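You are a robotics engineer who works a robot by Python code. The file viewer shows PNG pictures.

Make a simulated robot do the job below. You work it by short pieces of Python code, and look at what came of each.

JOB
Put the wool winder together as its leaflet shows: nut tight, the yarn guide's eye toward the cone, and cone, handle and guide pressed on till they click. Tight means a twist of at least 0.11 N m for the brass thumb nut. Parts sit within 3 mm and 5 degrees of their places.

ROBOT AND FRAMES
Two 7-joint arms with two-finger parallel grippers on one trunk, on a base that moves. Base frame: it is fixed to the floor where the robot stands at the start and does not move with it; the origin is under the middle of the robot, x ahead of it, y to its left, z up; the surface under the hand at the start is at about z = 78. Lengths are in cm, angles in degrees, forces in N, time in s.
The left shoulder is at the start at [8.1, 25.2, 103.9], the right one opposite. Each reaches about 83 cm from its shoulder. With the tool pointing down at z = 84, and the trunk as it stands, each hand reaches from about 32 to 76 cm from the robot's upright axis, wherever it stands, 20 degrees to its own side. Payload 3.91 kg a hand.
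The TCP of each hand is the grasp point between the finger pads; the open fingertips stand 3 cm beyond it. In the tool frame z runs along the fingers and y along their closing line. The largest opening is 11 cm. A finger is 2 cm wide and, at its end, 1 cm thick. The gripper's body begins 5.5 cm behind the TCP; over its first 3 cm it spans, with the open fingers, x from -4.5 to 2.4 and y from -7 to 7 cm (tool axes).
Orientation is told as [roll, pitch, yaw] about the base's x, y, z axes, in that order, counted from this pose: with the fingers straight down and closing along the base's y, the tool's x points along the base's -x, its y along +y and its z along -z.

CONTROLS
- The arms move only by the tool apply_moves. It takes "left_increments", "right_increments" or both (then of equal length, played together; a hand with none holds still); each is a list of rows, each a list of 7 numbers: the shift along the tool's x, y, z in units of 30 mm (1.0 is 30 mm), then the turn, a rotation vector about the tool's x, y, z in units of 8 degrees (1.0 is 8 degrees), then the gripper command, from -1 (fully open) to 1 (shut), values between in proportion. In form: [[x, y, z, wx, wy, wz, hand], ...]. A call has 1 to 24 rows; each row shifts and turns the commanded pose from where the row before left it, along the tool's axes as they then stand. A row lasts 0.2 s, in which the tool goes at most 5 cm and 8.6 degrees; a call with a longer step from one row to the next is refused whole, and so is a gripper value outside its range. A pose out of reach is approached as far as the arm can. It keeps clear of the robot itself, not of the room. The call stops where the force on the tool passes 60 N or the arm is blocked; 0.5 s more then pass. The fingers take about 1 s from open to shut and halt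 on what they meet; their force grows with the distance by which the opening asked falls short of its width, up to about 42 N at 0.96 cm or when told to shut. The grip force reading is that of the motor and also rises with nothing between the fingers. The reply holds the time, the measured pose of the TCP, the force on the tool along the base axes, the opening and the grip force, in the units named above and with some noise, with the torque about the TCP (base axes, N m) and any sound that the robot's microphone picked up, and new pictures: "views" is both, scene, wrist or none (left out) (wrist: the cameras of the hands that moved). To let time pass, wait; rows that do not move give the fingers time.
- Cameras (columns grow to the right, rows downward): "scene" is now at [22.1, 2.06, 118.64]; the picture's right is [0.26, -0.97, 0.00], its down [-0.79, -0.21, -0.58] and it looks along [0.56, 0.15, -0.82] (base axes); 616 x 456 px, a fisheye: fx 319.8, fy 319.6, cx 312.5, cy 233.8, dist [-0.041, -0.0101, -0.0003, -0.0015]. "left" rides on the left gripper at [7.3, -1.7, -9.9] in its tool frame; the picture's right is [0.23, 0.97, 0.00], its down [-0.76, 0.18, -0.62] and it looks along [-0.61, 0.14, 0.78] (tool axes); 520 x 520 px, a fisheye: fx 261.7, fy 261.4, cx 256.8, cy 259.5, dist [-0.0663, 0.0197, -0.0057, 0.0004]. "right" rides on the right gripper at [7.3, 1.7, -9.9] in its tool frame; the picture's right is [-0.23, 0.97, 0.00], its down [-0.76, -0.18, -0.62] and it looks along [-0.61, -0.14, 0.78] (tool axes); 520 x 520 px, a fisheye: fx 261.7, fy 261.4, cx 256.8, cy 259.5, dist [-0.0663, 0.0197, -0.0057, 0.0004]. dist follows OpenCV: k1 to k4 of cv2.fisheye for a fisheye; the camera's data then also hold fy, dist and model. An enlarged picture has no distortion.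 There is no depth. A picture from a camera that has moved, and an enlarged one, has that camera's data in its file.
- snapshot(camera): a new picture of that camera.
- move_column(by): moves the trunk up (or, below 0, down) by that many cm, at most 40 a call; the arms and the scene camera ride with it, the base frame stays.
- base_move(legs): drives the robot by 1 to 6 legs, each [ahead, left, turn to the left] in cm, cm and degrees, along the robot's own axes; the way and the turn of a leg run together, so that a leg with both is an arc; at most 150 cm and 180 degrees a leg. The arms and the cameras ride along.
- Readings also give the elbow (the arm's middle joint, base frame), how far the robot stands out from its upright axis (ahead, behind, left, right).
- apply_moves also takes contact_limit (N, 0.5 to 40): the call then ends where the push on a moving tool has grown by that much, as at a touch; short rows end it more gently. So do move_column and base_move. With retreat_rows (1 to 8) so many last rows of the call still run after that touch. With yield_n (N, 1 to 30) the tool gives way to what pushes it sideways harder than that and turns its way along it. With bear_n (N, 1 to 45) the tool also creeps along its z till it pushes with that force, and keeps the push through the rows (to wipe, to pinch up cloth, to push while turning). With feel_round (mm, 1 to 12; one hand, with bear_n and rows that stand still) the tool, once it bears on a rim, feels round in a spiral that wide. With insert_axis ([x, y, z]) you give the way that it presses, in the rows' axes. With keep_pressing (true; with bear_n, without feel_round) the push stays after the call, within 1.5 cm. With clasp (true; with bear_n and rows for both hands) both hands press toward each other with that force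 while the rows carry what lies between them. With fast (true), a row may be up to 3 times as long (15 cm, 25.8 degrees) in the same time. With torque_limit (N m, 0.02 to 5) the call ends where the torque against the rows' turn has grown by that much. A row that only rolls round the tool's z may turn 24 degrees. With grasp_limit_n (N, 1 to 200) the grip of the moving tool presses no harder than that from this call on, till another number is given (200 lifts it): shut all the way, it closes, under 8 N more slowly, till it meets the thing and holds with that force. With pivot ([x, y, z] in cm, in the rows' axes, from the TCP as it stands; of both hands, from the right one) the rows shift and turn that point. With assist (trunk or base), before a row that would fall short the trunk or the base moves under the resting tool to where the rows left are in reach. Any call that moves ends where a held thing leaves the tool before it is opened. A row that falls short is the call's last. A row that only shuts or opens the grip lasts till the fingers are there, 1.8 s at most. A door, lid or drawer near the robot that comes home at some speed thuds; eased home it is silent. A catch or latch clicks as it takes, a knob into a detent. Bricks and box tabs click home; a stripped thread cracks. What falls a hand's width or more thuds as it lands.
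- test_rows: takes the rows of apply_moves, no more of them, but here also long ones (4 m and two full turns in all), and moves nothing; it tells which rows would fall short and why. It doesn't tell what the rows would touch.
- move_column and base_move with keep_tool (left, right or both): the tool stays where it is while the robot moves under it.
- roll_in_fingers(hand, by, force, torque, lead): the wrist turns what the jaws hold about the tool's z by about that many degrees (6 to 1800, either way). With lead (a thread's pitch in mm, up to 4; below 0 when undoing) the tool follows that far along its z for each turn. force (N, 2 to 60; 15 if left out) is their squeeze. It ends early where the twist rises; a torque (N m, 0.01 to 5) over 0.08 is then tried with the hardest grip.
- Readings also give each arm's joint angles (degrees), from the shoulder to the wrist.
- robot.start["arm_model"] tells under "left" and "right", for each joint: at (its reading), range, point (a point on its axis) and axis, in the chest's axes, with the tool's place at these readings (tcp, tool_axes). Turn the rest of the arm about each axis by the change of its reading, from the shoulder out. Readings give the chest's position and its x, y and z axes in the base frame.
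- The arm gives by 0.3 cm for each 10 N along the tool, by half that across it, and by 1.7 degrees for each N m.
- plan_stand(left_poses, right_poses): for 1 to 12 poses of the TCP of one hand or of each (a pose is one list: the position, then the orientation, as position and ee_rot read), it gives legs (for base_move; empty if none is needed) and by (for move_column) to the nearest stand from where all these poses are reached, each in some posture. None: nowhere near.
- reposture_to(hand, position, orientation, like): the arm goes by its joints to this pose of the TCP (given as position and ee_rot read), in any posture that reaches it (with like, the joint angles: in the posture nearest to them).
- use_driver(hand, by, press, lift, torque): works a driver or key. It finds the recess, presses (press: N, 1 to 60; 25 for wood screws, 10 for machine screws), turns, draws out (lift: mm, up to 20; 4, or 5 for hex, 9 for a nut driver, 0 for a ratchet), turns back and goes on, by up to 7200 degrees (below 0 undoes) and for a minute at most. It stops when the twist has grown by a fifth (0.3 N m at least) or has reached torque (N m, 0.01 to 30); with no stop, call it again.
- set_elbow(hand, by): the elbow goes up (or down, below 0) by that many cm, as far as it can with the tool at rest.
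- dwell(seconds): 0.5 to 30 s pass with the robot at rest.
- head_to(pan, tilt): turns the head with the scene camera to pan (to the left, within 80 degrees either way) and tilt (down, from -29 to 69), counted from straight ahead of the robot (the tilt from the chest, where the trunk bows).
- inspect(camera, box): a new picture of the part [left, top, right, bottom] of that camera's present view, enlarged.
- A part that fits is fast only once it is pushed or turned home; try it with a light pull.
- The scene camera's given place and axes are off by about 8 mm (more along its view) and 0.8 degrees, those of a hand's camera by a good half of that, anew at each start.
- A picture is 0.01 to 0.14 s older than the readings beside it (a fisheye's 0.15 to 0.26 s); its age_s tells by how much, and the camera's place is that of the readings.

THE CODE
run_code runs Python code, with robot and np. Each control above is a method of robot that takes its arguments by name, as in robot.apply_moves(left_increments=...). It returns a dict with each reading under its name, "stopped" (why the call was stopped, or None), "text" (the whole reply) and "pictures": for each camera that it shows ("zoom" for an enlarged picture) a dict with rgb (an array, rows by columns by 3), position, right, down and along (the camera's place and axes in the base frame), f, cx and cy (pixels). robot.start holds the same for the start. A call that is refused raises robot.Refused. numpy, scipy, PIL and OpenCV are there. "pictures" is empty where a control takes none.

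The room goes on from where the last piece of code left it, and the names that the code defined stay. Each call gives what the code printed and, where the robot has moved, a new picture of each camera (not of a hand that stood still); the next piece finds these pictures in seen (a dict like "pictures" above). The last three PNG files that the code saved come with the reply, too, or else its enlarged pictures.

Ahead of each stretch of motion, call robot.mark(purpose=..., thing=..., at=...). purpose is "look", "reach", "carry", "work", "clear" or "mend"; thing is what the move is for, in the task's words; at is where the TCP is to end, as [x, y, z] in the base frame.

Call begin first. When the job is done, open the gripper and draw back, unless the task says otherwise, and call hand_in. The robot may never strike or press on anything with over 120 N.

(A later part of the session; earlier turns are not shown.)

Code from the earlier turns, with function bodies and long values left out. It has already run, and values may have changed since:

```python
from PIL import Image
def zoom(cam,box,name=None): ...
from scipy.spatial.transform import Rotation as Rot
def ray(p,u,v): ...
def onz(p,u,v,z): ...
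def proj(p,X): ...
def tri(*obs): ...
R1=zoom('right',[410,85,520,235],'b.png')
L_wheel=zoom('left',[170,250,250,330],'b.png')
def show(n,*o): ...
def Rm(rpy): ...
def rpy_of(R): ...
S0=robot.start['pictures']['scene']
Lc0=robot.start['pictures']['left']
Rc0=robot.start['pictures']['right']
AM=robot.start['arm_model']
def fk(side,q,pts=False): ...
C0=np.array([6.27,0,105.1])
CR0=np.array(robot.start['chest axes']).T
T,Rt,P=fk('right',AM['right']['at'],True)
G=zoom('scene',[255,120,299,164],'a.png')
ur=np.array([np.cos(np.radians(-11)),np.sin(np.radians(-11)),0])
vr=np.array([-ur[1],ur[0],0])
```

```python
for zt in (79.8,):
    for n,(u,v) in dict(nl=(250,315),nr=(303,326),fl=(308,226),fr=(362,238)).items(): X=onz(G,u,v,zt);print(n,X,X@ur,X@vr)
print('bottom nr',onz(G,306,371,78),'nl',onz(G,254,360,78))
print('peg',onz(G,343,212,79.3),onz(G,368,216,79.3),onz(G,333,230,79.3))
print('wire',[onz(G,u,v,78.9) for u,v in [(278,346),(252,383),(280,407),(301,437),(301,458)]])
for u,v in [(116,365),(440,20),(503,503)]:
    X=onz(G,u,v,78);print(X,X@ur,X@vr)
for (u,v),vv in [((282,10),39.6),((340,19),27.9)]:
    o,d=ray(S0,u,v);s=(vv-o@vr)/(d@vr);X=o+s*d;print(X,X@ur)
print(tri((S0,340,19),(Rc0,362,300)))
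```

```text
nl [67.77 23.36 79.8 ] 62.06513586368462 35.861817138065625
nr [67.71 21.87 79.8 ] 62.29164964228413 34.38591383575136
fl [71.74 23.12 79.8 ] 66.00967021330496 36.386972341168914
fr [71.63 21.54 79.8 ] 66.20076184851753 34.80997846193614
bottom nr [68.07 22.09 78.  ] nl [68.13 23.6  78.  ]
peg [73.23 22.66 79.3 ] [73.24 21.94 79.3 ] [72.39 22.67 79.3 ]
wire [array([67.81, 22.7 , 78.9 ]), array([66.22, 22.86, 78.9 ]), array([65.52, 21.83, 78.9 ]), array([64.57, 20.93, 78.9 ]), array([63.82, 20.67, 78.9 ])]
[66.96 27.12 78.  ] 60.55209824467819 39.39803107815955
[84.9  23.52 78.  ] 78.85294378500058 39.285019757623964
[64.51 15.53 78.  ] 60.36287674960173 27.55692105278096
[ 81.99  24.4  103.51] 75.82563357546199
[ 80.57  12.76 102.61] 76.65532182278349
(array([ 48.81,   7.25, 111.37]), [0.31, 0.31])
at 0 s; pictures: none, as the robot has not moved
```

```python
import time
def Rz(a): return Rot.from_euler('z',a,degrees=True).as_matrix()
def rodr(a,t):
    K=np.array([[0,-a[2],a[1]],[a[2],0,-a[0]],[-a[1],a[0],0]]);return np.eye(3)+np.sin(t)*K+(1-np.cos(t))*K@K
KM={s:dict(ax=np.array(AM[s]['axis'])/np.linalg.norm(AM[s]['axis'],axis=1)[:,None],pt=np.array(AM[s]['point']),at=np.array(AM[s]['at']),tcp=np.array(AM[s]['tcp']),R=Rot.from_matrix(np.array(AM[s]['tool_axes']).T).as_matrix(),rg=np.array(AM[s]['range'])) for s in ('left','right')}
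def fkj(side,q):
    m=KM[side];R=np.eye(3);t=np.zeros(3);P=[];A=[]
    for i in range(7):
        p=m['pt'][i];P.append(R@p+t);A.append(R@m['ax'][i])
        Ri=rodr(m['ax'][i],np.radians(q[i]-m['at'][i]));t=t+R@(p-Ri@p);R=R@Ri
    return R@m['tcp']+t,R@m['R'],np.array(P),np.array(A)
def ik(side,T,R,q0,it=60,center=0.05):
    m=KM[side];q=np.array(q0,float);mid=m['rg'].mean(1);half=(m['rg'][:,1]-m['rg'][:,0])/2
    for k in range(it):
        t,r,P,A=fkj(side,q)
        e=np.r_[T-t,20*Rot.from_matrix(R@r.T).as_rotvec()]
        J=np.vstack([np.cross(A,t-P).T,20*A.T])
        Jp=J.T@np.linalg.inv(J@J.T+1.0*np.eye(6))
        dq=Jp@e
        if k<it-8:
            g=-((q-mid)/half)**5*center*4
            dq+=(np.eye(7)-np.linalg.pinv(J)@J)@g
        n=np.abs(dq).max()
        if n>0.3:dq*=0.3/n
        q=np.clip(q+np.degrees(dq),m['rg'][:,0],m['rg'][:,1])
    t,r,P,A=fkj(side,q)
    err=np.linalg.norm(T-t)+20*np.linalg.norm(Rot.from_matrix(R@r.T).as_rotvec())
    return q,err,np.minimum(q-m['rg'][:,0],m['rg'][:,1]-q).min(),P
def chest(stand): return np.r_[stand[:2],0]+Rz(stand[2])@C0,Rz(stand[2])@CR0
def ikw(side,stand,T,R,q0,**k):
    c,cr=chest(stand);q,e,mg,P=ik(side,cr.T@(np.array(T)-c),cr.T@R,q0,**k);return q,e,mg,c+P@cr.T
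def Ry(a): return Rot.from_euler('y',a,degrees=True).as_matrix()
D=np.diag([-1.,1,-1])
poses=[('wheel',[65.2,45.8,82.5],Rm([0,0,58])),('wplace',[48.6,43.8,85],Rm([0,0,-11])),('nut',[50.2,-15.7,81.3],Rm([0,0,-60])),('nplace',[49.2,47,85],Rm([0,0,-11])),
('sp',[39.8,-28.7,84],Rm([0,0,-70])),('spl',[50.8,55.5,92],Rm([0,0,-11])),('cone',[68.9,58.7,87],Rm([0,0,0])),('conep',[50.8,55.5,98],Rm([0,0,0])),('handle',[56.4,36.1,83],Rm([0,0,0])),
('gpick',[67.6,22.5,81],Rz(-3)@Ry(-45)@D),('gplace',[54.3,62.6,85],Rz(-11)@Ry(45)@D)]
t0=time.time()
for stand in [(15,0,-30),(20,10,-30),(20,15,-11),(22,20,-30),(20,25,-11)]:
    print(stand);q=KM['left']['at']
    for n,T,R in poses:
        q,e,mg,P=ikw('left',np.array(stand,float),T,R,q)
        print('  %-7s err %.2f margin %.0f'%(n,e,mg),np.round(q),'elbow',np.round(P[3]))
print(time.time()-t0)
```

```text
(15, 0, -30)
  wheel   err 0.00 margin 21 [ 86. 126. -80. 110. 104. -63.  71.] elbow [ 38.  49. 115.]
  wplace  err 7.25 margin 0 [ 86. 147. -91. 137. 103. -54.  -4.] elbow [ 27.  46. 120.]
  nut     err 0.00 margin 24 [122.  22. -96. 120.  86. -85.  69.] elbow [ 67.  10. 103.]
  nplace  err 6.45 margin 0 [ 93. 147. -92. 130. 102. -60.  -8.] elbow [ 25.  47. 117.]
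  sp      err 0.00 margin 16 [126.  -7. -93.  97.  91. -86.  64.] elbow [ 59.  -5. 105.]
  spl     err 3.53 margin 0 [111. 147. -80. 110. 102. -90. -20.] elbow [ 23.  48. 110.]
  cone    err 0.00 margin 28 [ 95. 119. -79.  78. 106. -79. -11.] elbow [ 40.  50. 111.]
  conep   err 2.02 margin 0 [ 112.  147.  -69.  107.  104. -101.   -9.] elbow [ 23.  48. 110.]
  handle  err 0.00 margin 6 [ 93. 134. -83. 138.  93. -65.  34.] elbow [ 32.  49. 115.]
  gpick   err 6.95 margin 0 [ 84. 109. -85. 144.  15. -61.  99.] elbow [ 45.  49. 109.]
  gplace  err 0.00 margin 28 [ 51. 118. -80.  77. 117. -87. -30.] elbow [ 47.  46. 117.]
(20, 10, -30)
  wheel   err 0.00 margin 12 [ 82. 129. -75. 132.  97. -59.  93.] elbow [ 42.  59. 117.]
  wplace  err 9.28 margin 0 [ 82. 147. -90. 144.  91. -48.  18.] elbow [ 33.  55. 122.]
  nut     err 0.00 margin 25 [122.   2. -95. 102.  88. -85.  70.] elbow [ 68.  10. 103.]
  nplace  err 7.43 margin 0 [ 87. 147. -92. 144.  94. -53.  10.] elbow [ 31.  56. 119.]
  sp      err 5.47 margin 0 [123. -23. -91.  68.  90. -89.  55.] elbow [ 57.  -1. 104.]
  spl     err 9.03 margin 0 [ 133.  147.  -74.  135.   98. -110.   -3.] elbow [ 27.  59. 100.]
  cone    err 0.00 margin 18 [ 97. 129. -79. 108. 103. -76.   8.] elbow [ 39.  60. 113.]
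  conep   err 5.91 margin 0 [ 130.  147.  -62.  130.  107. -115.   10.] elbow [ 27.  59. 102.]
  handle  err 13.67 margin 0 [ 93. 131. -78. 144.  86. -67.  59.] elbow [ 39.  60. 114.]
  gpick   err 15.97 margin 0 [ 76.  85. -74. 144.  15. -95. 104.] elbow [ 60.  54. 100.]
  gplace  err 0.00 margin 18 [ 55. 129. -80. 107. 115. -81. -11.] elbow [ 48.  55. 122.]
(20, 15, -11)
  wheel   err 0.00 margin 16 [  8. 112.  10. 128.  96. -65. 112.] elbow [ 47.  67. 114.]
  wplace  err 17.72 margin 0 [ 69. 117. -44. 144.  93. -68.  53.] elbow [ 32.  69. 116.]
  nut     err 7.39 margin 0 [118. -23. -92.  67.  85. -89.  47.] elbow [ 58.  17. 101.]
  nplace  err 13.16 margin 0 [ 91. 116. -64. 144.  92. -76.  45.] elbow [ 29.  71. 112.]
  sp      err 39.22 margin 0 [121. -23. -90.  50.  87. -91.  42.] elbow [ 58.  17. 102.]
  spl     err 0.00 margin 1 [ 95. 127. -57. 143. 108. -83.  20.] elbow [ 23.  69. 114.]
  cone    err 0.00 margin 25 [ 74.  94. -39. 110.  93. -90.  28.] elbow [ 40.  71. 106.]
  conep   err 0.00 margin 5 [ 93. 129. -43. 139. 119. -90.  29.] elbow [ 23.  68. 116.]
  handle  err 2.78 margin 0 [104.  73. -75. 144.  85. -93.  84.] elbow [ 50.  66. 101.]
  gpick   err 0.00 margin 5 [ 105.   42.  -93.  139.   25. -101.  101.] elbow [61. 53. 95.]
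  gplace  err 0.00 margin 1 [  50.  100.  -34.  110.  105. -114.   16.] elbow [ 40.  70. 108.]
(22, 20, -30)
  wheel   err 0.94 margin 0 [ 69. 122. -58. 144.  91. -59. 119.] elbow [ 50.  67. 117.]
  wplace  err 26.38 margin 0 [106. 147. -85. 144.  89. -74.  40.] elbow [ 30.  68. 112.]
  nut     err 0.00 margin 8 [120. -15. -93.  75.  87. -87.  60.] elbow [ 63.  12. 102.]
  nplace  err 20.76 margin 0 [106. 147. -87. 144.  89. -74.  33.] elbow [ 30.  68. 112.]
  sp      err 30.38 margin 0 [121. -23. -89.  38.  87. -90.  42.] elbow [ 59.   9. 103.]
  spl     err 5.92 margin 0 [ 139.  147.  -70.  144.  108. -114.   19.] elbow [29. 68. 98.]
  cone    err 0.00 margin 18 [ 96. 129. -74. 126. 100. -75.  28.] elbow [ 41.  70. 113.]
  conep   err 3.53 margin 0 [ 132.  147.  -54.  144.  122. -115.   33.] elbow [ 29.  69. 102.]
  handle  err 20.63 margin 0 [ 91. 106. -67. 144.  83. -80.  92.] elbow [ 54.  69. 108.]
  gpick   err 6.86 margin 0 [ 104.   52.  -98.  144.   25. -115.  119.] elbow [72. 49. 96.]
  gplace  err 0.00 margin 16 [ 59. 131. -75. 126. 114. -83.   8.] elbow [ 48.  65. 122.]
(20, 25, -11)
  wheel   err 0.00 margin 14 [-17. 123.  37. 130.  96. -64. 131.] elbow [ 54.  71. 115.]
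  wplace  err 18.38 margin 0 [ -3. 117.  36. 144.  92. -68.  88.] elbow [ 50.  74. 116.]
  nut     err 71.16 margin 0 [-57. 147.  85. 103.  87. -85.  84.] elbow [ 65.  58. 103.]
  nplace  err 16.76 margin 0 [ -6.  99.  39. 144.  91. -83.  78.] elbow [ 45.  79. 108.]
  sp      err 92.17 margin 0 [-52. 147.  86. 106.  89. -82.  97.] elbow [ 65.  58. 106.]
  spl     err 7.38 margin 0 [ -22.   78.   80.  144.  108. -106.   55.] elbow [ 36.  81. 101.]
  cone    err 0.00 margin 25 [ -3. 101.  34. 119.  97. -83.  46.] elbow [ 46.  79. 109.]
  conep   err 3.09 margin 0 [   0.   85.   73.  144.  122. -113.   71.] elbow [ 40.  81. 103.]
  handle  err 0.00 margin 2 [-31. 136.  58. 142.  91. -67. 104.] elbow [ 60.  64. 114.]
  gpick   err 13.00 margin 0 [ -62.  147.   76.  128.   36. -101.  115.] elbow [ 64.  58. 100.]
  gplace  err 0.00 margin 19 [  7. 114.   2. 120. 121. -96.  28.] elbow [ 47.  76. 115.]
3.6653945446014404
at 0 s; pictures: none, as the robot has not moved
```

```python
seeds=[KM['left']['at'],np.array([120,20,-95,110,86,-85,60.]),np.array([90,115,-70,100,104,-75,0.])]
def best(stand,T,R,sd=seeds):
    b=(-99,None,None)
    for s in sd:
        q,e,mg,P=ikw('left',np.array(stand,float),T,R,s,it=40)
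        sc=mg if e<0.1 else -e
        if sc>b[0]: b=(sc,q,P)
    return b
t0=time.time()
for stand in [(10,0,0),(12,0,-10),(12,0,-20),(8,0,-30),(12,-5,-25),(12,-5,-35),(8,-3,-35),(15,-5,-20),(5,0,-40)]:
    print(stand,' '.join('%s %.0f'%(n,best(stand,T,R)[0]) for n,T,R in poses))
print(time.time()-t0)
```

```text
(10, 0, 0) wheel 26 wplace 21 nut 11 nplace 26 sp -18 spl 34 cone 21 conep 29 handle 26 gpick 25 gplace 10
(12, 0, -10) wheel 39 wplace 12 nut 23 nplace 18 sp -5 spl 28 cone 36 conep 25 handle 18 gpick 12 gplace 17
(12, 0, -20) wheel 41 wplace 10 nut 30 nplace 15 sp 7 spl 15 cone 33 conep 14 handle 13 gpick 5 gplace 20
(8, 0, -30) wheel 34 wplace 5 nut 29 nplace 6 sp 22 spl 8 cone 34 conep 7 handle 18 gpick 6 gplace 18
(12, -5, -25) wheel 34 wplace 5 nut 23 nplace 6 sp 20 spl 10 cone 33 conep 9 handle 18 gpick 4 gplace 18
(12, -5, -35) wheel 20 wplace -7 nut 13 nplace -6 sp 30 spl -2 cone 32 conep -2 handle 6 gpick 1 gplace 22
(8, -3, -35) wheel 26 wplace -2 nut 21 nplace -1 sp 29 spl 3 cone 32 conep 3 handle 14 gpick 6 gplace 19
(15, -5, -20) wheel 37 wplace 8 nut 24 nplace 9 sp 12 spl 12 cone 34 conep 11 handle 14 gpick 1 gplace 20
(5, 0, -40) wheel 25 wplace -4 nut 25 nplace -3 sp 28 spl 0 cone 31 conep 0 handle 13 gpick 9 gplace 18
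10.995697736740112
at 0 s; pictures: none, as the robot has not moved
```

```python
def best2(stand,T,R):
    b=(-99,None,None)
    for s in seeds[:2]:
        q,e,mg,P=ikw('left',np.array(stand,float),T,R,s,it=70,center=0.08)
        sc=mg if e<0.1 else -e
        if sc>b[0]: b=(sc,q,P)
    return b
poses2=[p for p in poses if p[0] in('wplace','sp','spl','cone','conep','gpick','gplace')]+[('coneup',[68.9,58.7,98],Rm([0,0,0]))]
t0=time.time()
for stand in [(8,-5,-20),(10,-5,-20),(10,-7,-16),(12,-7,-16),(8,-2,-24),(6,-4,-24),(10,-2,-20),(5,0,-25)]:
    print(stand,' '.join('%s %.0f'%(n,best2(stand,T,R)[0]) for n,T,R in poses2))
for n,T,R in poses2:
    s,q,P=best2((9,-4,-20),T,R);print(n,round(s),np.round(q),np.round(P[3]))
print(time.time()-t0)
```

```text
(8, -5, -20) wplace 19 sp 18 spl 22 cone 20 conep 20 gpick 14 gplace -2 coneup 18
(10, -5, -20) wplace 16 sp 16 spl 19 cone 21 conep 17 gpick 10 gplace -2 coneup 20
(10, -7, -16) wplace 22 sp 15 spl 25 cone 19 conep 22 gpick 13 gplace 14 coneup 17
(12, -7, -16) wplace 19 sp 13 spl 22 cone 20 conep 20 gpick 9 gplace -2 coneup 19
(8, -2, -24) wplace 14 sp 18 spl 16 cone 30 conep 14 gpick 10 gplace 18 coneup 21
(6, -4, -24) wplace 17 sp 23 spl 19 cone 20 conep 18 gpick 15 gplace -1 coneup 16
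(10, -2, -20) wplace 16 sp 12 spl 18 cone 31 conep 16 gpick 9 gplace 19 coneup 22
(5, 0, -25) wplace 18 sp 18 spl 18 cone 21 conep 17 gpick 15 gplace 15 coneup 20
wplace 18 [ 93. 129. -77. 123. 100. -70.   4.] [ 20.  48. 114.]
sp 16 [126.  -7. -93.  94.  92. -86.  51.] [ 53.  -1. 105.]
spl 20 [ 92. 127. -70.  97. 108. -82. -19.] [ 21.  49. 114.]
cone 20 [103.  87. -63.  50.  85. -95. -18.] [ 41.  47. 104.]
conep 18 [ 88. 129. -60.  94. 112. -89.  -9.] [ 21.  48. 116.]
gpick 11 [ 54.  94. -43. 133.  29. -56.  82.] [ 38.  48. 105.]
gplace -3 [  97.   88.  -75.   49.   72. -115.  -36.] [ 40.  47. 103.]
coneup 20 [ 14. 108.   9.  42. 110. -95. -23.] [ 42.  44. 113.]
8.325862407684326
at 0 s; pictures: none, as the robot has not moved
```

```python
F1=zoom('left',[100,180,180,260],'a.png')
F2=zoom('left',[325,225,405,305],'b.png')
T=np.array(robot.start['left_position']);R=Rm(robot.start['left_ee_rot'])
print(R.T@(Lc0['position']-T), R.T@Lc0['right'],R.T@Lc0['down'],R.T@Lc0['along'])
Tn=Lc0['position']-R@np.array([7.3,-1.7,-9.9])
for n,p,s in (('F1',F1,-1),('F2',F2,1)):
    for x in(-1,0,1):
        print(n,x,proj(p,Tn+R@np.array([x,s*5.5,3])),proj(p,Tn+R@np.array([x,s*5.5,0])))
print(robot.start['left_position'],robot.start['left_ee_rot'],Lc0['position'].tolist(),Lc0['right'].tolist())
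```

```text
[ 7.48 -1.85 -9.9 ] [0.23 0.97 0.  ] [-0.76  0.18 -0.62] [-0.61  0.14  0.78]
F1 -1 [425.47 283.76] [337.56 429.28]
F1 0 [424.97 209.83] [332.36 348.08]
F1 1 [424.42 129.16] [326.57 257.9 ]
F2 -1 [ 65.19 188.19] [136.26 360.81]
F2 0 [100.9  122.11] [181.59 290.97]
F2 1 [139.52  50.65] [231.29 214.37]
[32.36, 49.96, 105.01] [0.0, 0.1, 0.0] [24.9, 48.11, 114.92] [-0.2272, 0.9739, 0.0003]
at 0 s; pictures: a.png, b.png
```

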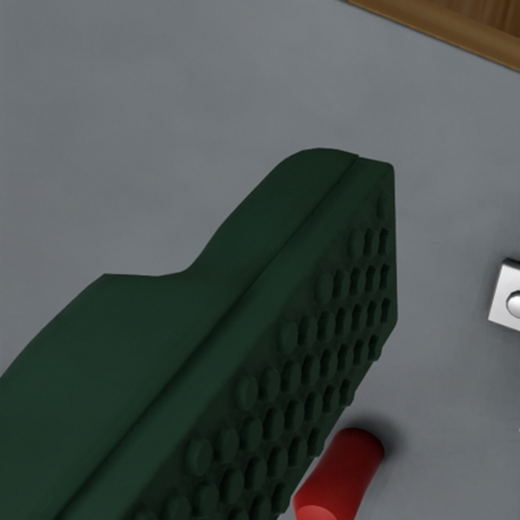

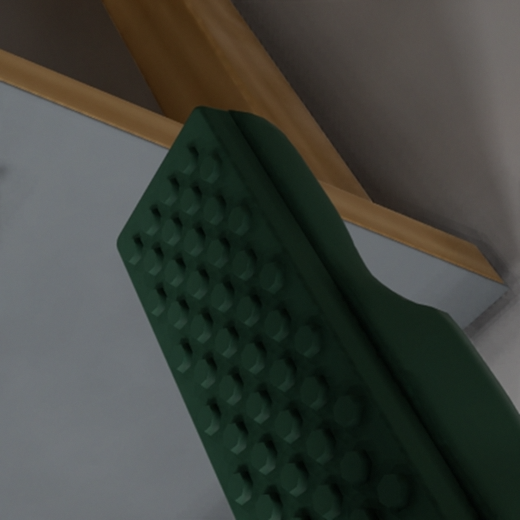

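```python
for i in range(4):
    r=robot.snapshot(camera='left');p=r['pictures']['left']
    print(p['position'].tolist(),p['right'].tolist(),p['along'].tolist(),r.get('left_position'),r.get('left_ee_rot'))
print(r.keys(),r['text'])
r=robot.test_rows(left_increments=[[0,0,0,0,0,0,-1]]);print(r['text'])
```

```text
[24.9, 48.11, 114.92] [-0.2272, 0.9739, 0.0003] [0.6072, 0.1419, -0.7817] None None
[24.9, 48.11, 114.92] [-0.2272, 0.9739, 0.0003] [0.6072, 0.1419, -0.7817] None None
[24.9, 48.11, 114.92] [-0.2272, 0.9739, 0.0003] [0.6072, 0.1419, -0.7817] None None
[24.9, 48.11, 114.92] [-0.2272, 0.9739, 0.0003] [0.6072, 0.1419, -0.7817] None None
dict_keys(['stopped', 'text', 'taken', 'pictures']) taken
every row is in reach
at 0 s; pictures: scene
```

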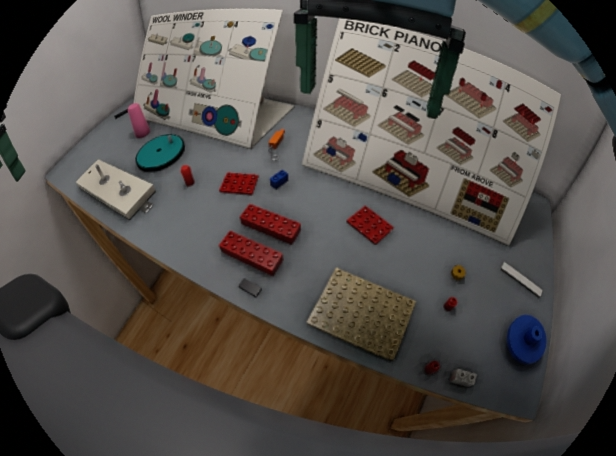

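```python
st=np.array([7,-1,-23.])
def world(side,q,stand):
    c,cr=chest(np.array(stand,float));t,r,P,A=fkj(side,q);return c+cr@t,cr@r,c+P@cr.T
for q in ([163,1.4,-70,74,-80,100,-103],[160,3,-55,74,-80,100,-103],[162,5,-60,80,-80,95,-103]):
    t,r,P=world('right',q,(0,0,0));t2,r2,P2=world('right',q,st)
    print(q,'tcp',t,rpy_of(r),'elbow',P[3],'wrist',P[5],'cam',t+r@[7.3,1.7,-9.9],'\n   after drive',t2,'elbow',P2[3],'v',P2[3]@vr)
for n,T,R in [('sp',[39.8,-28.7,84],Rm([0,0,-70])),('spup',[39.8,-28.7,92],Rm([0,0,-70])),('nutup',[50,-15.7,92],Rm([0,0,-60]))]:
    s,q,P=best2(st,T,R);print(n,round(s),np.round(q),np.round(P[3]),np.round(P[5]))
```

```text
[163, 1.4, -70, 74, -80, 100, -103] tcp [ 44.55   7.75 124.67] [ 12.95 -27.14   0.02] elbow [ 33.05 -23.19 125.95] wrist [ 36.1    3.49 141.15] cam [ 33.47   7.18 130.27] 
   after drive [ 51.03 -11.27 124.67] elbow [ 28.36 -35.26 125.95] v -29.205065324628443
[160, 3, -55, 74, -80, 100, -103] tcp [ 40.98   7.3  130.56] [ 27.24 -24.92   1.71] elbow [ 33.77 -24.49 125.18] wrist [ 34.12  -1.6  145.88] cam [ 30.41   3.96 136.17] 
   after drive [ 47.57 -10.29 130.56] elbow [ 28.52 -36.74 125.18] v -30.62005199541382
[162, 5, -60, 80, -80, 95, -103] tcp [ 40.34   8.09 129.28] [ 25.35 -30.51   3.69] elbow [ 33.16 -25.51 125.9 ] wrist [ 32.17  -0.59 144.07] cam [ 29.34   4.67 133.91] 
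   after drive [ 47.3   -9.32 129.28] elbow [ 27.56 -37.44 125.9 ] v -31.496420674113423
sp 16 [125.  -7. -93.  88.  91. -87.  48.] [ 51.  -0. 105.] [ 40. -29. 103.]
spup 16 [134.  -7. -88.  86. 100. -91.  47.] [ 51.   0. 110.] [ 40. -29. 111.]
nutup 24 [134.  20. -90. 105. 100. -91.  48.] [ 57.  14. 110.] [ 50. -16. 111.]
at 0 s; pictures: none, as the robot has not moved
```

```python
qR=[160,3,-55,74,-80,100,-103]
t,r,P=world('right',qR,(0,0,0))
robot.mark(purpose='clear',thing='idle right arm, out of the way to the nut and spindle',at=[round(float(x),1) for x in t])
r=robot.reposture_to(hand='right',position=[float(x) for x in t],orientation=[float(x) for x in rpy_of(r)],like=qR)
print(r['text'])
if not r['stopped']:
    robot.mark(purpose='reach',thing='crank wheel',at=[56.3,32.4,105])
    r=robot.base_move(legs=[[7,0.5,-23]])
    print(r['text']);last=r
```

```text
Traceback (most recent call last):
  File "code19", line 5, in <module>
    r=robot.reposture_to(hand='right',position=[float(x) for x in t],orientation=[float(x) for x in rpy_of(r)],like=qR)
Refused: it found no way there; nothing moved
at 0 s; pictures: scene
```

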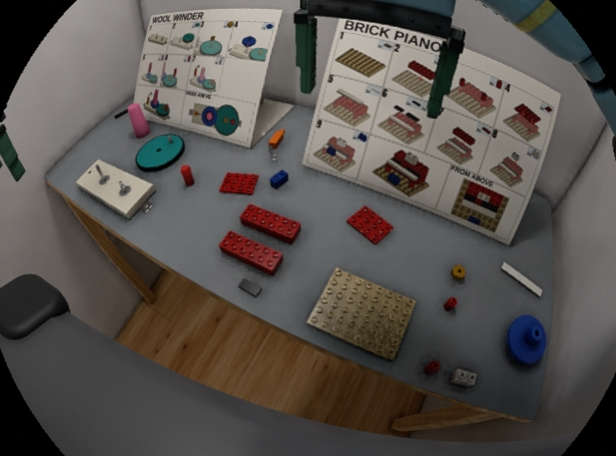

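```python
def rows_between(T0,R0,T1,R1,g0,g1=None,n=None,step=4.0,ang=7.5,ease=False):
    T0=np.array(T0,float);T1=np.array(T1,float)
    rv=Rot.from_matrix(R0.T@R1).as_rotvec()
    if n is None: n=max(1,int(np.ceil(max(np.linalg.norm(T1-T0)/step,np.degrees(np.linalg.norm(rv))/ang)-1e-9)))
    if g1 is None: g1=g0
    out=[];Tp,Rp=T0,R0
    for i in range(1,n+1):
        s=i/n
        Ti=T0+(T1-T0)*s;Ri=R0@Rot.from_rotvec(rv*s).as_matrix()
        out.append([float(x) for x in np.r_[Rp.T@(Ti-Tp)/3,np.degrees(Rot.from_matrix(Rp.T@Ri).as_rotvec())/8,g0+(g1-g0)*s]])
        Tp,Rp=Ti,Ri
    return out
TR=np.array([49.0,3.6,107.26]);RR=Rm([0,0,0])
for q in ([160,3,-55,74,-80,100,-103],[160,5,-60,55,-80,90,-103],[160,5,-55,45,-80,80,-103],[158,5,-60,40,-80,70,-103],[160,10,-70,50,-80,80,-103]):
    t,r,P=world('right',q,(0,0,0));t2,r2,P2=world('right',q,st)
    print(q,'tcp',t,rpy_of(r),'elbow',P[3],'wrist',P[5],'after',t2,t2@ur,P2[3]@vr,P2[5]@vr)
    print('    ',robot.test_rows(right_increments=rows_between(TR,RR,t,r,-1))['text'])
```

```text
[160, 3, -55, 74, -80, 100, -103] tcp [ 40.98   7.3  130.56] [ 27.24 -24.92   1.71] elbow [ 33.77 -24.49 125.18] wrist [ 34.12  -1.6  145.88] after [ 47.57 -10.29 130.56] 48.65972059509126 -30.62005199541382 -8.309280363237619
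     right hand would fall short: row 2, 3, 4, 5, 6, 7 (row 2: the arm would meet the robot's body; short by 1.2 cm and 2.0 degrees; the last pose is in reach with the trunk moved by -5.0 cm; with assist the robot looks for a place from which the rows are in reach)
[160, 5, -60, 55, -80, 90, -103] tcp [ 52.14   4.15 134.04] [ 43.43 -15.27 -18.84] elbow [ 33.91 -25.51 125.01] wrist [ 44.49  -7.04 147.35] after [ 56.62 -17.56 134.04] 58.92822430906933 -31.65219401551345 -15.780846490158408
     every row is in reach
[160, 5, -55, 45, -80, 80, -103] tcp [ 55.77   2.56 139.9 ] [ 60.51  -8.54 -25.67] elbow [ 33.77 -25.65 125.18] wrist [ 47.35 -11.74 149.14] after [ 59.34 -20.43 139.9 ] 62.14401625119987 -31.760116573602694 -20.971998921400296
     every row is in reach
[158, 5, -60, 40, -80, 70, -103] tcp [ 61.97   1.47 138.88] [ 66.72  -5.8  -33.42] elbow [ 34.63 -25.51 124.09] wrist [ 51.72 -12.68 146.35] after [ 64.61 -23.86 138.88] 67.97971202863464 -31.801386981005514 -22.803025382728087
     every row is in reach
[160, 10, -70, 50, -80, 80, -103] tcp [ 60.56  -1.5  133.68] [ 50.11 -14.68 -33.02] elbow [ 34.1  -28.2  124.56] wrist [ 50.03 -12.04 145.47] after [ 62.16 -26.05 133.68] 65.9913865747176 -34.32258765830062 -21.82591408990499
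     every row is in reach
at 0 s; pictures: scene
```

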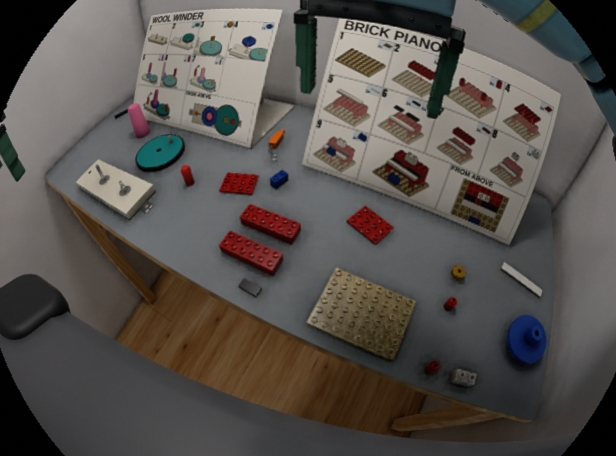

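```python
qR=[160,5,-60,55,-80,90,-103]
t,r,P=world('right',qR,(0,0,0))
robot.mark(purpose='clear',thing='idle right arm, out of the way to the nut and spindle',at=[round(float(x),1) for x in t])
r=robot.reposture_to(hand='right',position=[float(x) for x in t],orientation=[float(x) for x in rpy_of(r)],like=qR)
print(r['text'])
if not r['stopped']:
    robot.mark(purpose='reach',thing='crank wheel',at=[56.3,32.4,105])
    r=robot.base_move(legs=[[7,0.5,-23]])
    print(r['text']);last=r
```

```text
clock: 1.5
left_position: [32.39, 49.96, 104.99]
left_ee_rot: [0.0, 0.1, 0.0]
left_wrist_force: [0.0, -0.3, 0.1]
left_ft_torque: [-0.02, -0.01, 0.02]
left_width: 10.99
left_grip_force: 0.0
left_joint angles: [61.8, 126.3, -17.3, 113.7, 125.0, -90.6, 9.4]
left_elbow: [1.67, 52.85, 121.99]
right_position: [52.23, 4.11, 134.05]
right_ee_rot: [43.7, -15.1, -19.0]
right_wrist_force: [-1.0, 0.7, 0.4]
right_ft_torque: [-0.01, -0.03, 0.02]
right_width: 10.99
right_grip_force: 0.1
right_joint angles: [159.9, 5.0, -59.4, 55.1, -80.4, 90.3, -102.7]
right_elbow: [33.83, -25.7, 124.56]
trunk travel left (down, up): [-30.0, 21.4]
robot x, y, heading: [0.28, -0.05, 0.2]
stands out: [54.7, 31.5, 59.8, 33.6]
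chest position: [6.34, 0.04, 105.08]
chest axes: [[0.8329, 0.0, -0.5535], [0.0, 1.0, -0.0001], [0.5535, 0.0, 0.8329]]
head pan, tilt: [15.2, 54.6]
clock: 4.3
left_position: [37.56, 47.25, 105.1]
left_ee_rot: [0.2, 0.0, -4.7]
left_wrist_force: [0.4, 0.6, -0.2]
left_ft_torque: [0.02, 0.02, -0.03]
left_width: 10.99
left_grip_force: 0.0
left_joint angles: [61.8, 126.3, -17.3, 113.7, 125.0, -90.6, 9.4]
left_elbow: [7.31, 52.46, 121.8]
right_position: [53.63, -0.22, 134.05]
right_ee_rot: [43.6, -15.2, -23.7]
right_wrist_force: [0.1, -0.4, -0.3]
right_ft_torque: [-0.02, -0.02, 0.0]
right_width: 10.99
right_grip_force: 0.0
right_joint angles: [159.8, 5.0, -59.4, 55.2, -80.4, 90.3, -102.7]
right_elbow: [33.24, -28.22, 125.25]
trunk travel left (down, up): [-30.0, 21.4]
robot x, y, heading: [1.2, -0.02, -4.8]
stands out: [54.7, 31.6, 59.7, 33.6]
chest position: [7.79, -0.57, 104.9]
chest axes: [[0.8302, -0.0688, -0.5532], [0.0826, 0.9966, 0.0], [0.5514, -0.0457, 0.833]]
head pan, tilt: [15.2, 54.6]
stops so far: 1
stopped in leg 1: the robot was blocked (the scanner: something stands in an arm's way); the commanded pose is now the measured one
at 4 s; pictures: scene, right, left
```

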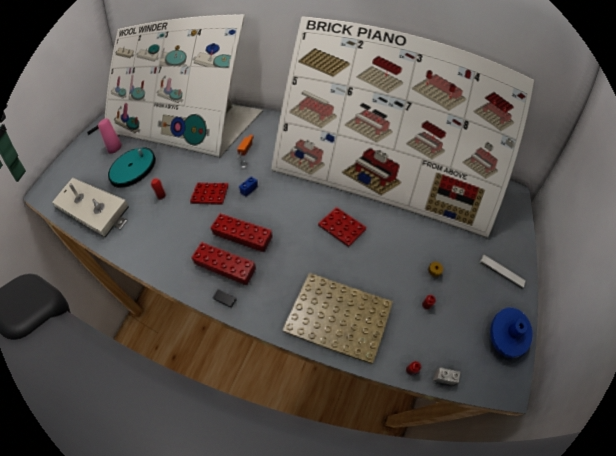

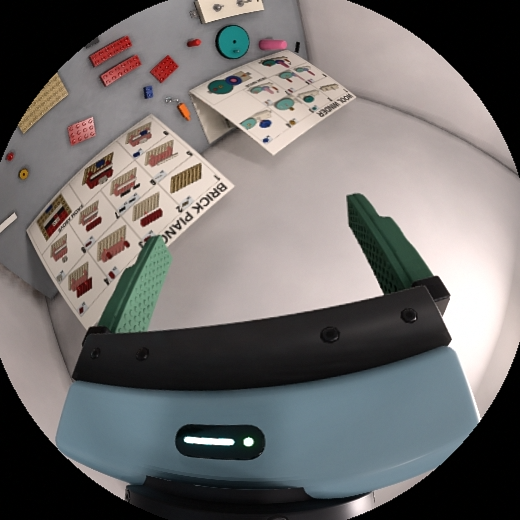

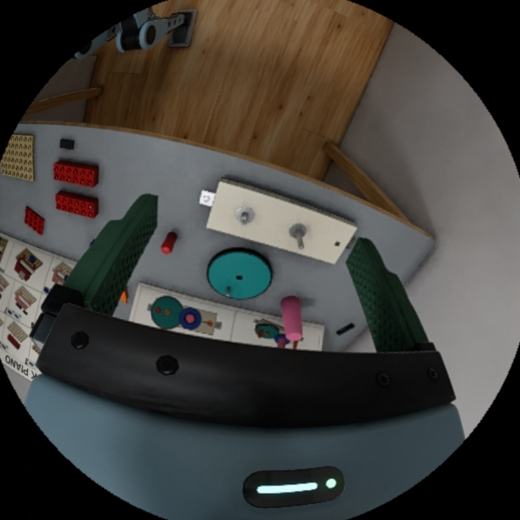

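```python
S1=seen['scene'];Lc1=seen['left'];Rc1=seen['right']
def big(p,name,s=2,gam=0.7):
    im=(255*(p['rgb']/255.)**gam).astype(np.uint8);Image.fromarray(im).resize((im.shape[1]*s,im.shape[0]*s),Image.BICUBIC).save(name)
big(S1,'a.png');big(Rc1,'b.png')
z=zoom('scene',[370,330,560,456]);big(z,'c.png',1,0.55)
```

```text
at 4 s; pictures: a.png, b.png, c.png
```

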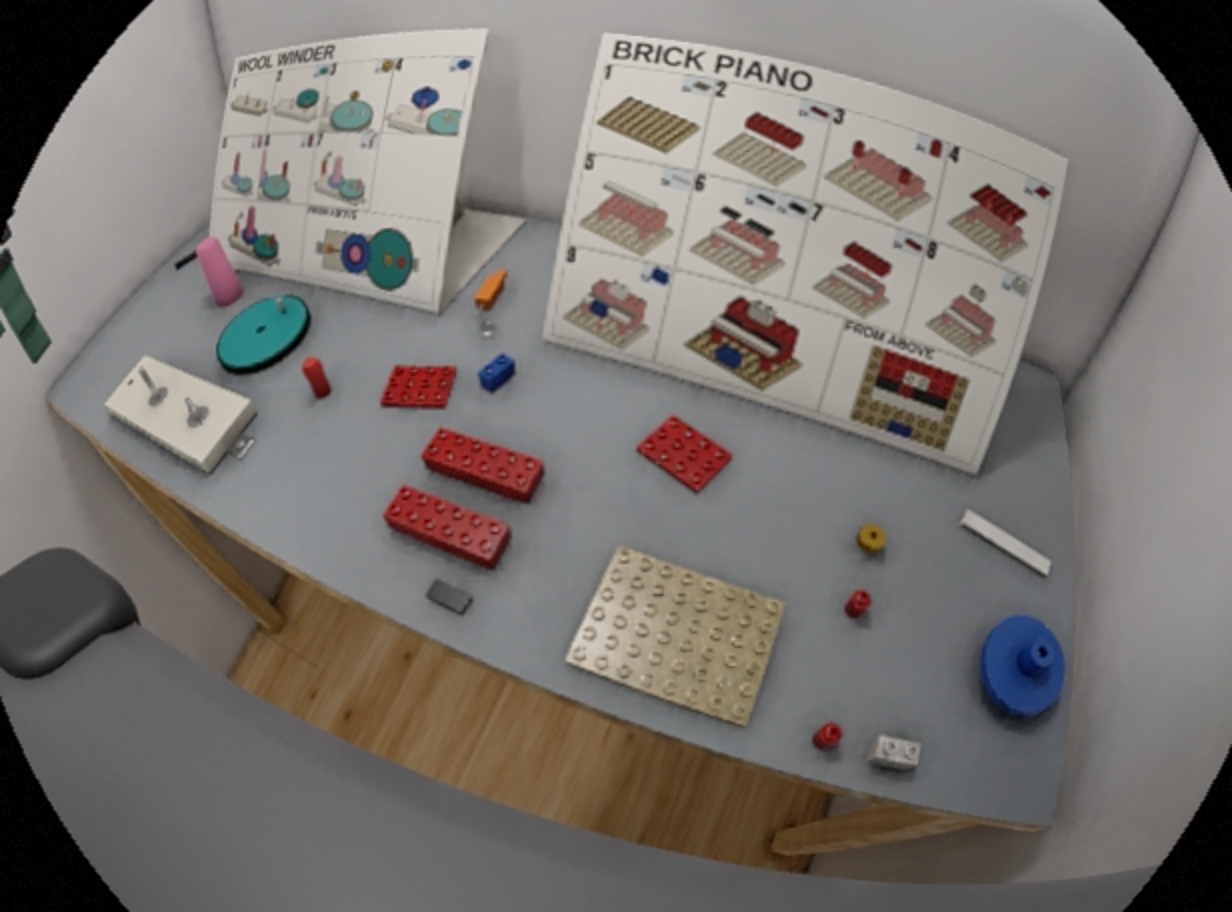

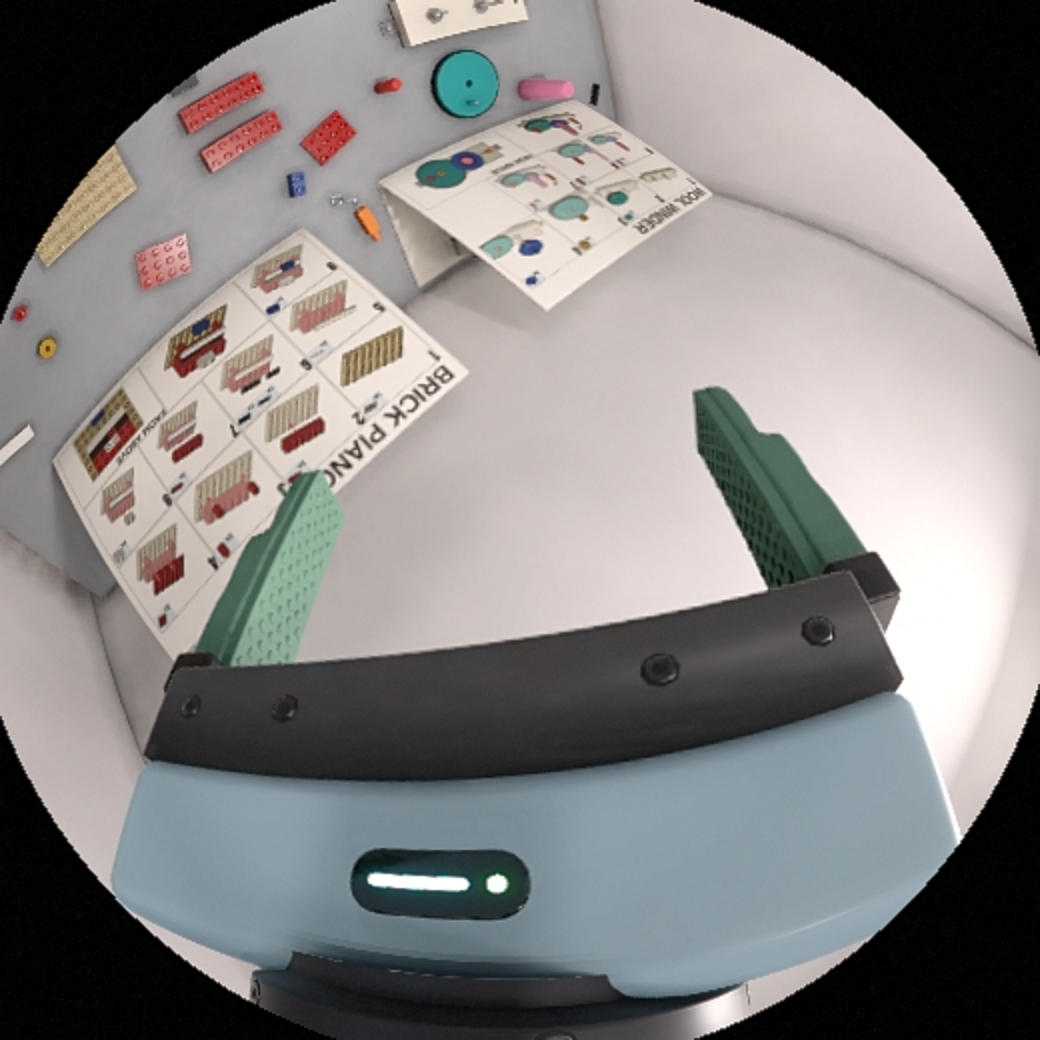

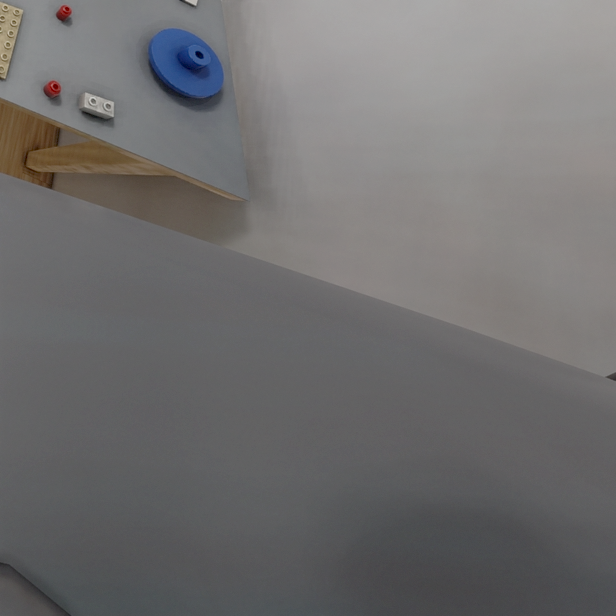

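```python
def uv(X): return np.array([X@ur,X@vr,X[2]])
for u,v in [(60,128),(52,186)]: print('floor',uv(onz(z,u,v,0)))
print('leg foot',uv(onz(z,28,162,0)))
for u,v in [(830,795),(810,868)]: print('floor S1',uv(onz(S1,u/2,v/2,0)))
# vertical corner planes
def vplane(p,pts):
    az=[]
    for u,v in pts:
        o,d=ray(p,u,v);az.append(np.degrees(np.arctan2(d[1],d[0])))
    print(az);return o[:2],np.radians(np.mean(az))
def cross2(a,b):
    (o1,a1),(o2,a2)=a,b;d1=np.array([np.cos(a1),np.sin(a1)]);d2=np.array([np.cos(a2),np.sin(a2)])
    s=np.linalg.solve(np.c_[d1,-d2],o2-o1);return np.r_[o1+s[0]*d1,0]
A=vplane(S1,[(1070/2,385/2),(1130/2,265/2),(1190/2,145/2)]);B=vplane(Rc1,[(97/2,610/2),(118/2,690/2),(140/2,745/2)])
print('right corner',uv(cross2(A,B)))
A=vplane(S1,[(207/2,10/2),(217/2,70/2)]);B=vplane(Rc1,[(800/2,220/2),(950/2,290/2),(1030/2,345/2)])
print('left corner',uv(cross2(A,B)))
X,e=tri((S1,1060/2,378/2),(Rc1,104/2,597/2));print('table BR',uv(X),e)
X,e=tri((S1,487/2,29/2),(Rc1,548/2,310/2));print('leaf1 TR',uv(X),e)
X,e=tri((S1,605/2,34/2),(Rc1,468/2,372/2));print('leaf2 TL',uv(X),e)
X,e=tri((S1,236/2,58/2),(Rc1,714/2,196/2));print('leaf1 TL',uv(X),e)
```

```text
floor [ 46.19 -27.85   0.  ]
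floor [ 30.28 -28.03   0.  ]
leg foot [ 33.45 -20.12   0.  ]
floor S1 [ 45.74 -27.41   0.  ]
floor S1 [ 30.78 -28.27   0.  ]
[np.float64(-40.35387718078438), np.float64(-39.608789705541845), np.float64(-40.412728536277264)]
[np.float64(-52.70668103912144), np.float64(-53.09840973764361), np.float64(-52.90531237441961)]
right corner [ 80.45 -27.17   0.  ]
[np.float64(45.76107940583985), np.float64(46.07475000646853)]
[np.float64(54.715212430037795), np.float64(55.094622219277504), np.float64(55.09139459946651)]
left corner [81.58 94.57  0.  ]
table BR [ 85.63 -28.8   73.09] [0.26, 0.26]
leaf1 TR [ 78.37  41.15 102.9 ] [0.1, 0.1]
leaf2 TL [ 78.39  28.34 102.72] [0.13, 0.13]
leaf1 TL [ 78.04  83.72 103.35] [0.13, 0.13]
at 4 s; pictures: none, as the robot has not moved
```

```python
for u,v in [(190,115),(170,190),(153,272)]: print('Lc0 floor',uv(onz(Lc0,u/2,v/2,0)))
for u,v in [(264,40),(266,105)]: print('Rc0 floor',uv(onz(Rc0,u/2,v/2,0)))
print(ur,vr)
z1=zoom('left',[20,20,140,140]);big(z1,'a.png',1,0.55)
im=(255*(Rc0['rgb']/255.)**0.6).astype(np.uint8)[:200,:260];Image.fromarray(im).resize((1040,800),Image.BICUBIC).save('b.png')
```

```text
Lc0 floor [ 18.43 -30.51   0.  ]
Lc0 floor [ 39.03 -29.68   0.  ]
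Lc0 floor [ 62.15 -29.76  -0.  ]
Rc0 floor [ -8.26 -41.66   0.  ]
Rc0 floor [ 11.28 -41.63   0.  ]
[ 0.98 -0.19  0.  ] [0.19 0.98 0.  ]
at 4 s; pictures: a.png, b.png
```

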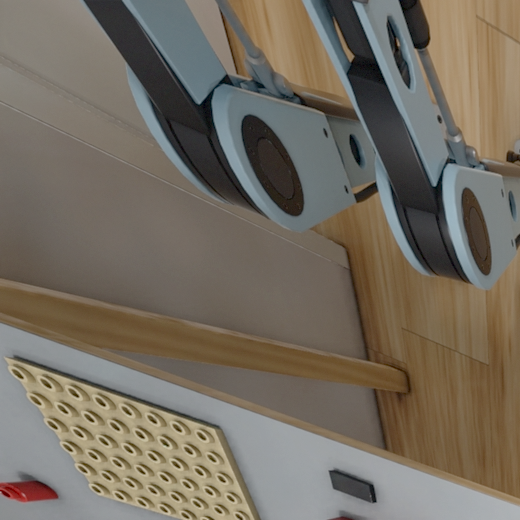

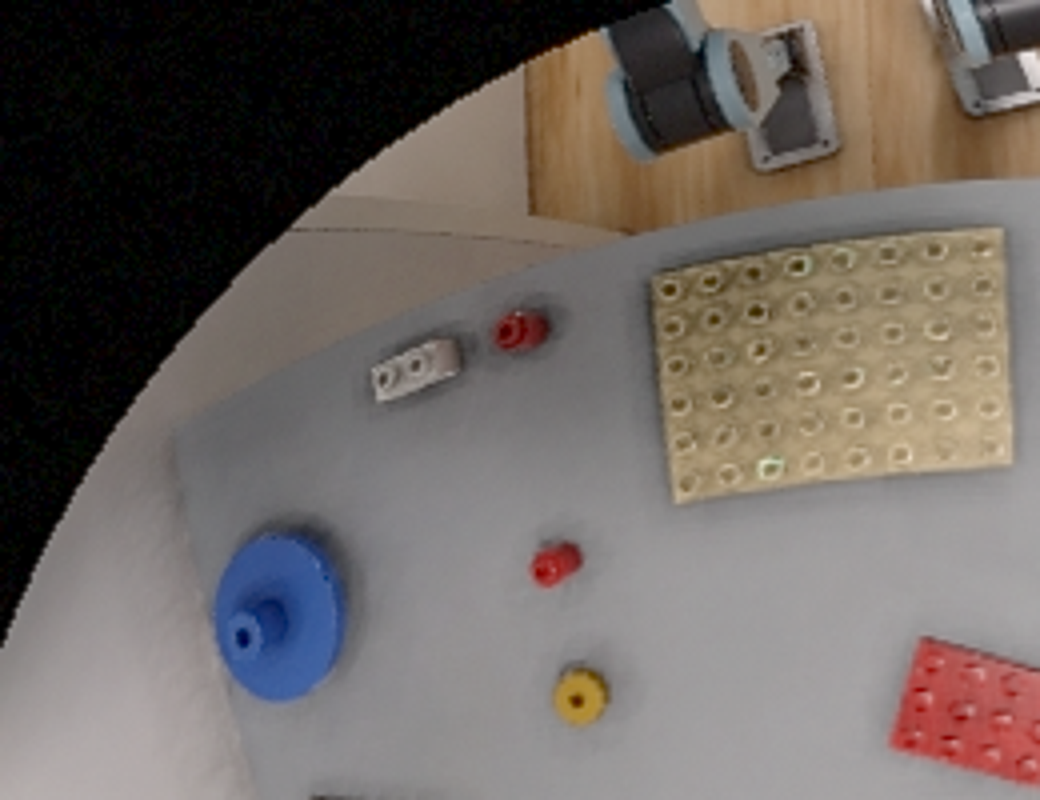

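```python
def wall_clear(stand,q=qR):
    t,r,P=world('right',q,stand)
    pts=[(P[1],6.5),(P[3],6.5),(P[5],6),(t,9),(t+r@[7.3,1.7,-9.9],4)]+[(P[1]+(P[3]-P[1])*s,6) for s in(.2,.4,.6,.8)]
    m=99
    for p,rad in pts:
        u,v=p@ur,p@vr
        du=max(13-u,0);dv=v+28.5
        d=np.hypot(du,max(dv,0)) if (du>0 or dv>0) else dv
        m=min(m,d-rad,v+41-rad,80-u-rad)
    return m
print('now',wall_clear((1.2,0,-4.8)),'start',wall_clear((0.3,0,0)))
PD={n:(T,R) for n,T,R in poses+poses2}
PD['sp']=([39.8,-28.7,84],Rm([0,0,-101]))
t0=time.time()
for stand in [(8,4,-3),(8,6,-8),(10,8,-12),(8,10,-16),(10,12,-22)]:
    print(stand,'wall %.1f'%wall_clear(stand),' '.join('%s %.0f'%(n,best2(stand,*PD[n])[0]) for n in('wheel','wplace','nut','spl','cone','conep','gpick','gplace')))
for stand in [(10,16,-35),(14,18,-42),(10,20,-45),(15,22,-50),(8,22,-55),(18,20,-45),(5,15,-60),(0,10,-60),(0,5,-70)]:
    s,q,P=best2(stand,*PD['sp'])
    print(stand,'wall %.1f'%wall_clear(stand),'sp %.0f'%s,np.round(q),np.round(P[3]),'nut %.0f'%best2(stand,*PD['nut'])[0])
print(time.time()-t0)
```

```text
now -1.8075625690746442 start -1.16449892648897
(8, 4, -3) wall 3.6 wheel 25 wplace 19 nut 7 spl 35 cone 22 conep 29 gpick 27 gplace 10
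(8, 6, -8) wall 4.7 wheel 30 wplace 14 nut 10 spl 33 cone 31 conep 29 gpick 23 gplace 13
(10, 8, -12) wall 5.7 wheel 37 wplace 6 nut 12 spl 25 cone 36 conep 25 gpick 16 gplace 17
(8, 10, -16) wall 5.0 wheel 39 wplace 6 nut 14 spl 24 cone 36 conep 24 gpick 17 gplace 17
(10, 12, -22) wall 4.2 wheel 32 wplace -2 nut 18 spl 16 cone 37 conep 15 gpick 10 gplace 22
(10, 16, -35) wall 2.5 sp -3 [122. -23. -89.  45.  87. -90.   4.] [ 46.   2. 103.] nut 29
(14, 18, -42) wall 3.0 sp 3 [122. -20. -89.  52.  88. -90.  13.] [ 50.   1. 103.] nut 29
(10, 20, -45) wall 3.4 sp 6 [122. -17. -88.  46.  87. -90.   7.] [ 46.   1. 103.] nut 28
(15, 22, -50) wall 5.3 sp 7 [122. -16. -89.  48.  87. -90.  14.] [ 50.   0. 103.] nut 29
(8, 22, -55) wall 3.6 sp 22 [122.  -1. -89.  57.  88. -90.  12.] [ 49.   1. 103.] nut 28
(18, 20, -45) wall 5.0 sp -1 [122. -23. -89.  48.  88. -90.  15.] [ 51.   0. 103.] nut 29
(5, 15, -60) wall -1.5 sp 27 [124.  22. -92.  88.  90. -88.  25.] [ 55.  -2. 104.] nut 27
(0, 10, -60) wall -7.3 sp 26 [123.  34. -91.  98.  90. -89.  23.] [ 54.  -2. 104.] nut 27
(0, 5, -70) wall -18.2 sp 24 [120.  58. -88. 120.  88. -90.  31.] [ 58.  -4. 103.] nut 14
7.91075587272644
at 4 s; pictures: none, as the robot has not moved
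```

```python
def leg_to(cur,goal):
    d=Rz(cur[2]).T@np.r_[np.array(goal[:2])-np.array(cur[:2]),0];a=np.radians(goal[2]-cur[2])
    if abs(a)>1e-6:
        V=np.array([[np.sin(a),-(1-np.cos(a))],[1-np.cos(a),np.sin(a)]])/a
        d=np.linalg.solve(V,d[:2])
    return [round(float(d[0]),1),round(float(d[1]),1),round(float(goal[2]-cur[2]),1)]
def brief(r,keys=('clock','left_position','left_ee_rot','left_wrist_force','left_ft_torque','left_width','left_grip_force','left_joint angles','left_elbow','robot x, y, heading','chest position')):
    for l in r['text'].split('\n'):
        if l.startswith('right_') or l.startswith(('trunk travel','stands out','chest axes','head pan')): continue
        print(l)
leg=leg_to(last['robot x, y, heading'],(8,6,-8));print(leg)
robot.mark(purpose='reach',thing='crank wheel',at=[47,51,105])
r=robot.base_move(legs=[leg]);last=r
print(r['text'])
```

```text
[6.1, 6.7, -3.2]
clock: 6.1
left_position: [46.77, 51.05, 105.1]
left_ee_rot: [0.1, -0.1, -7.7]
left_wrist_force: [-0.1, 0.0, 0.1]
left_ft_torque: [-0.02, 0.01, 0.01]
left_width: 10.99
left_grip_force: 0.0
left_joint angles: [61.8, 126.3, -17.3, 113.7, 125.0, -90.6, 9.4]
left_elbow: [16.66, 57.83, 121.91]
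right_position: [60.28, 2.94, 134.13]
right_ee_rot: [43.6, -15.2, -26.7]
right_wrist_force: [-0.4, -0.7, 0.0]
right_ft_torque: [0.01, 0.01, -0.02]
right_width: 10.99
right_grip_force: 0.1
right_joint angles: [159.8, 5.0, -59.4, 55.2, -80.4, 90.3, -102.7]
right_elbow: [38.5, -23.94, 124.67]
trunk travel left (down, up): [-30.0, 21.4]
robot x, y, heading: [8.18, 5.42, -7.9]
stands out: [54.6, 31.6, 59.7, 33.7]
chest position: [14.35, 5.02, 104.99]
chest axes: [[0.8255, -0.1131, -0.553], [0.1359, 0.9907, 0.0003], [0.5478, -0.0754, 0.8332]]
head pan, tilt: [15.2, 54.6]
stops so far: 1
at 6 s; pictures: scene, right, left
```

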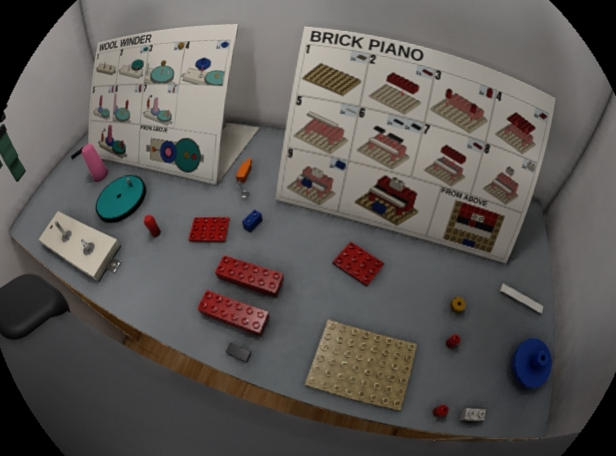

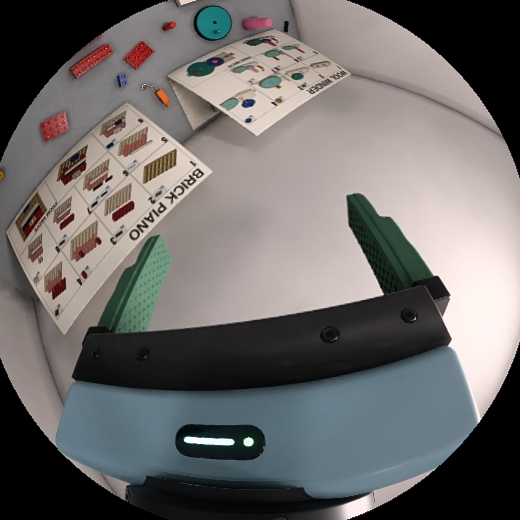

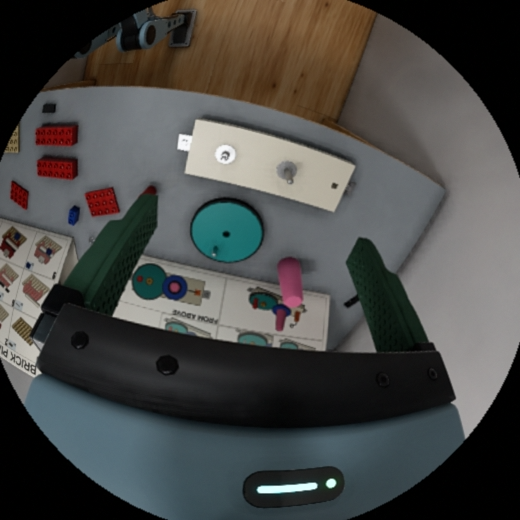

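```python
S2=seen['scene'];Lc2=seen['left'];Rc2=seen['right']
L2a=zoom('left',[172,110,252,190],'a.png')
L2b=zoom('left',[272,140,357,225],'b.png')
L2w=zoom('left',[185,188,269,272],'c.png')
```

```text
at 6 s; pictures: a.png, b.png, c.png
```

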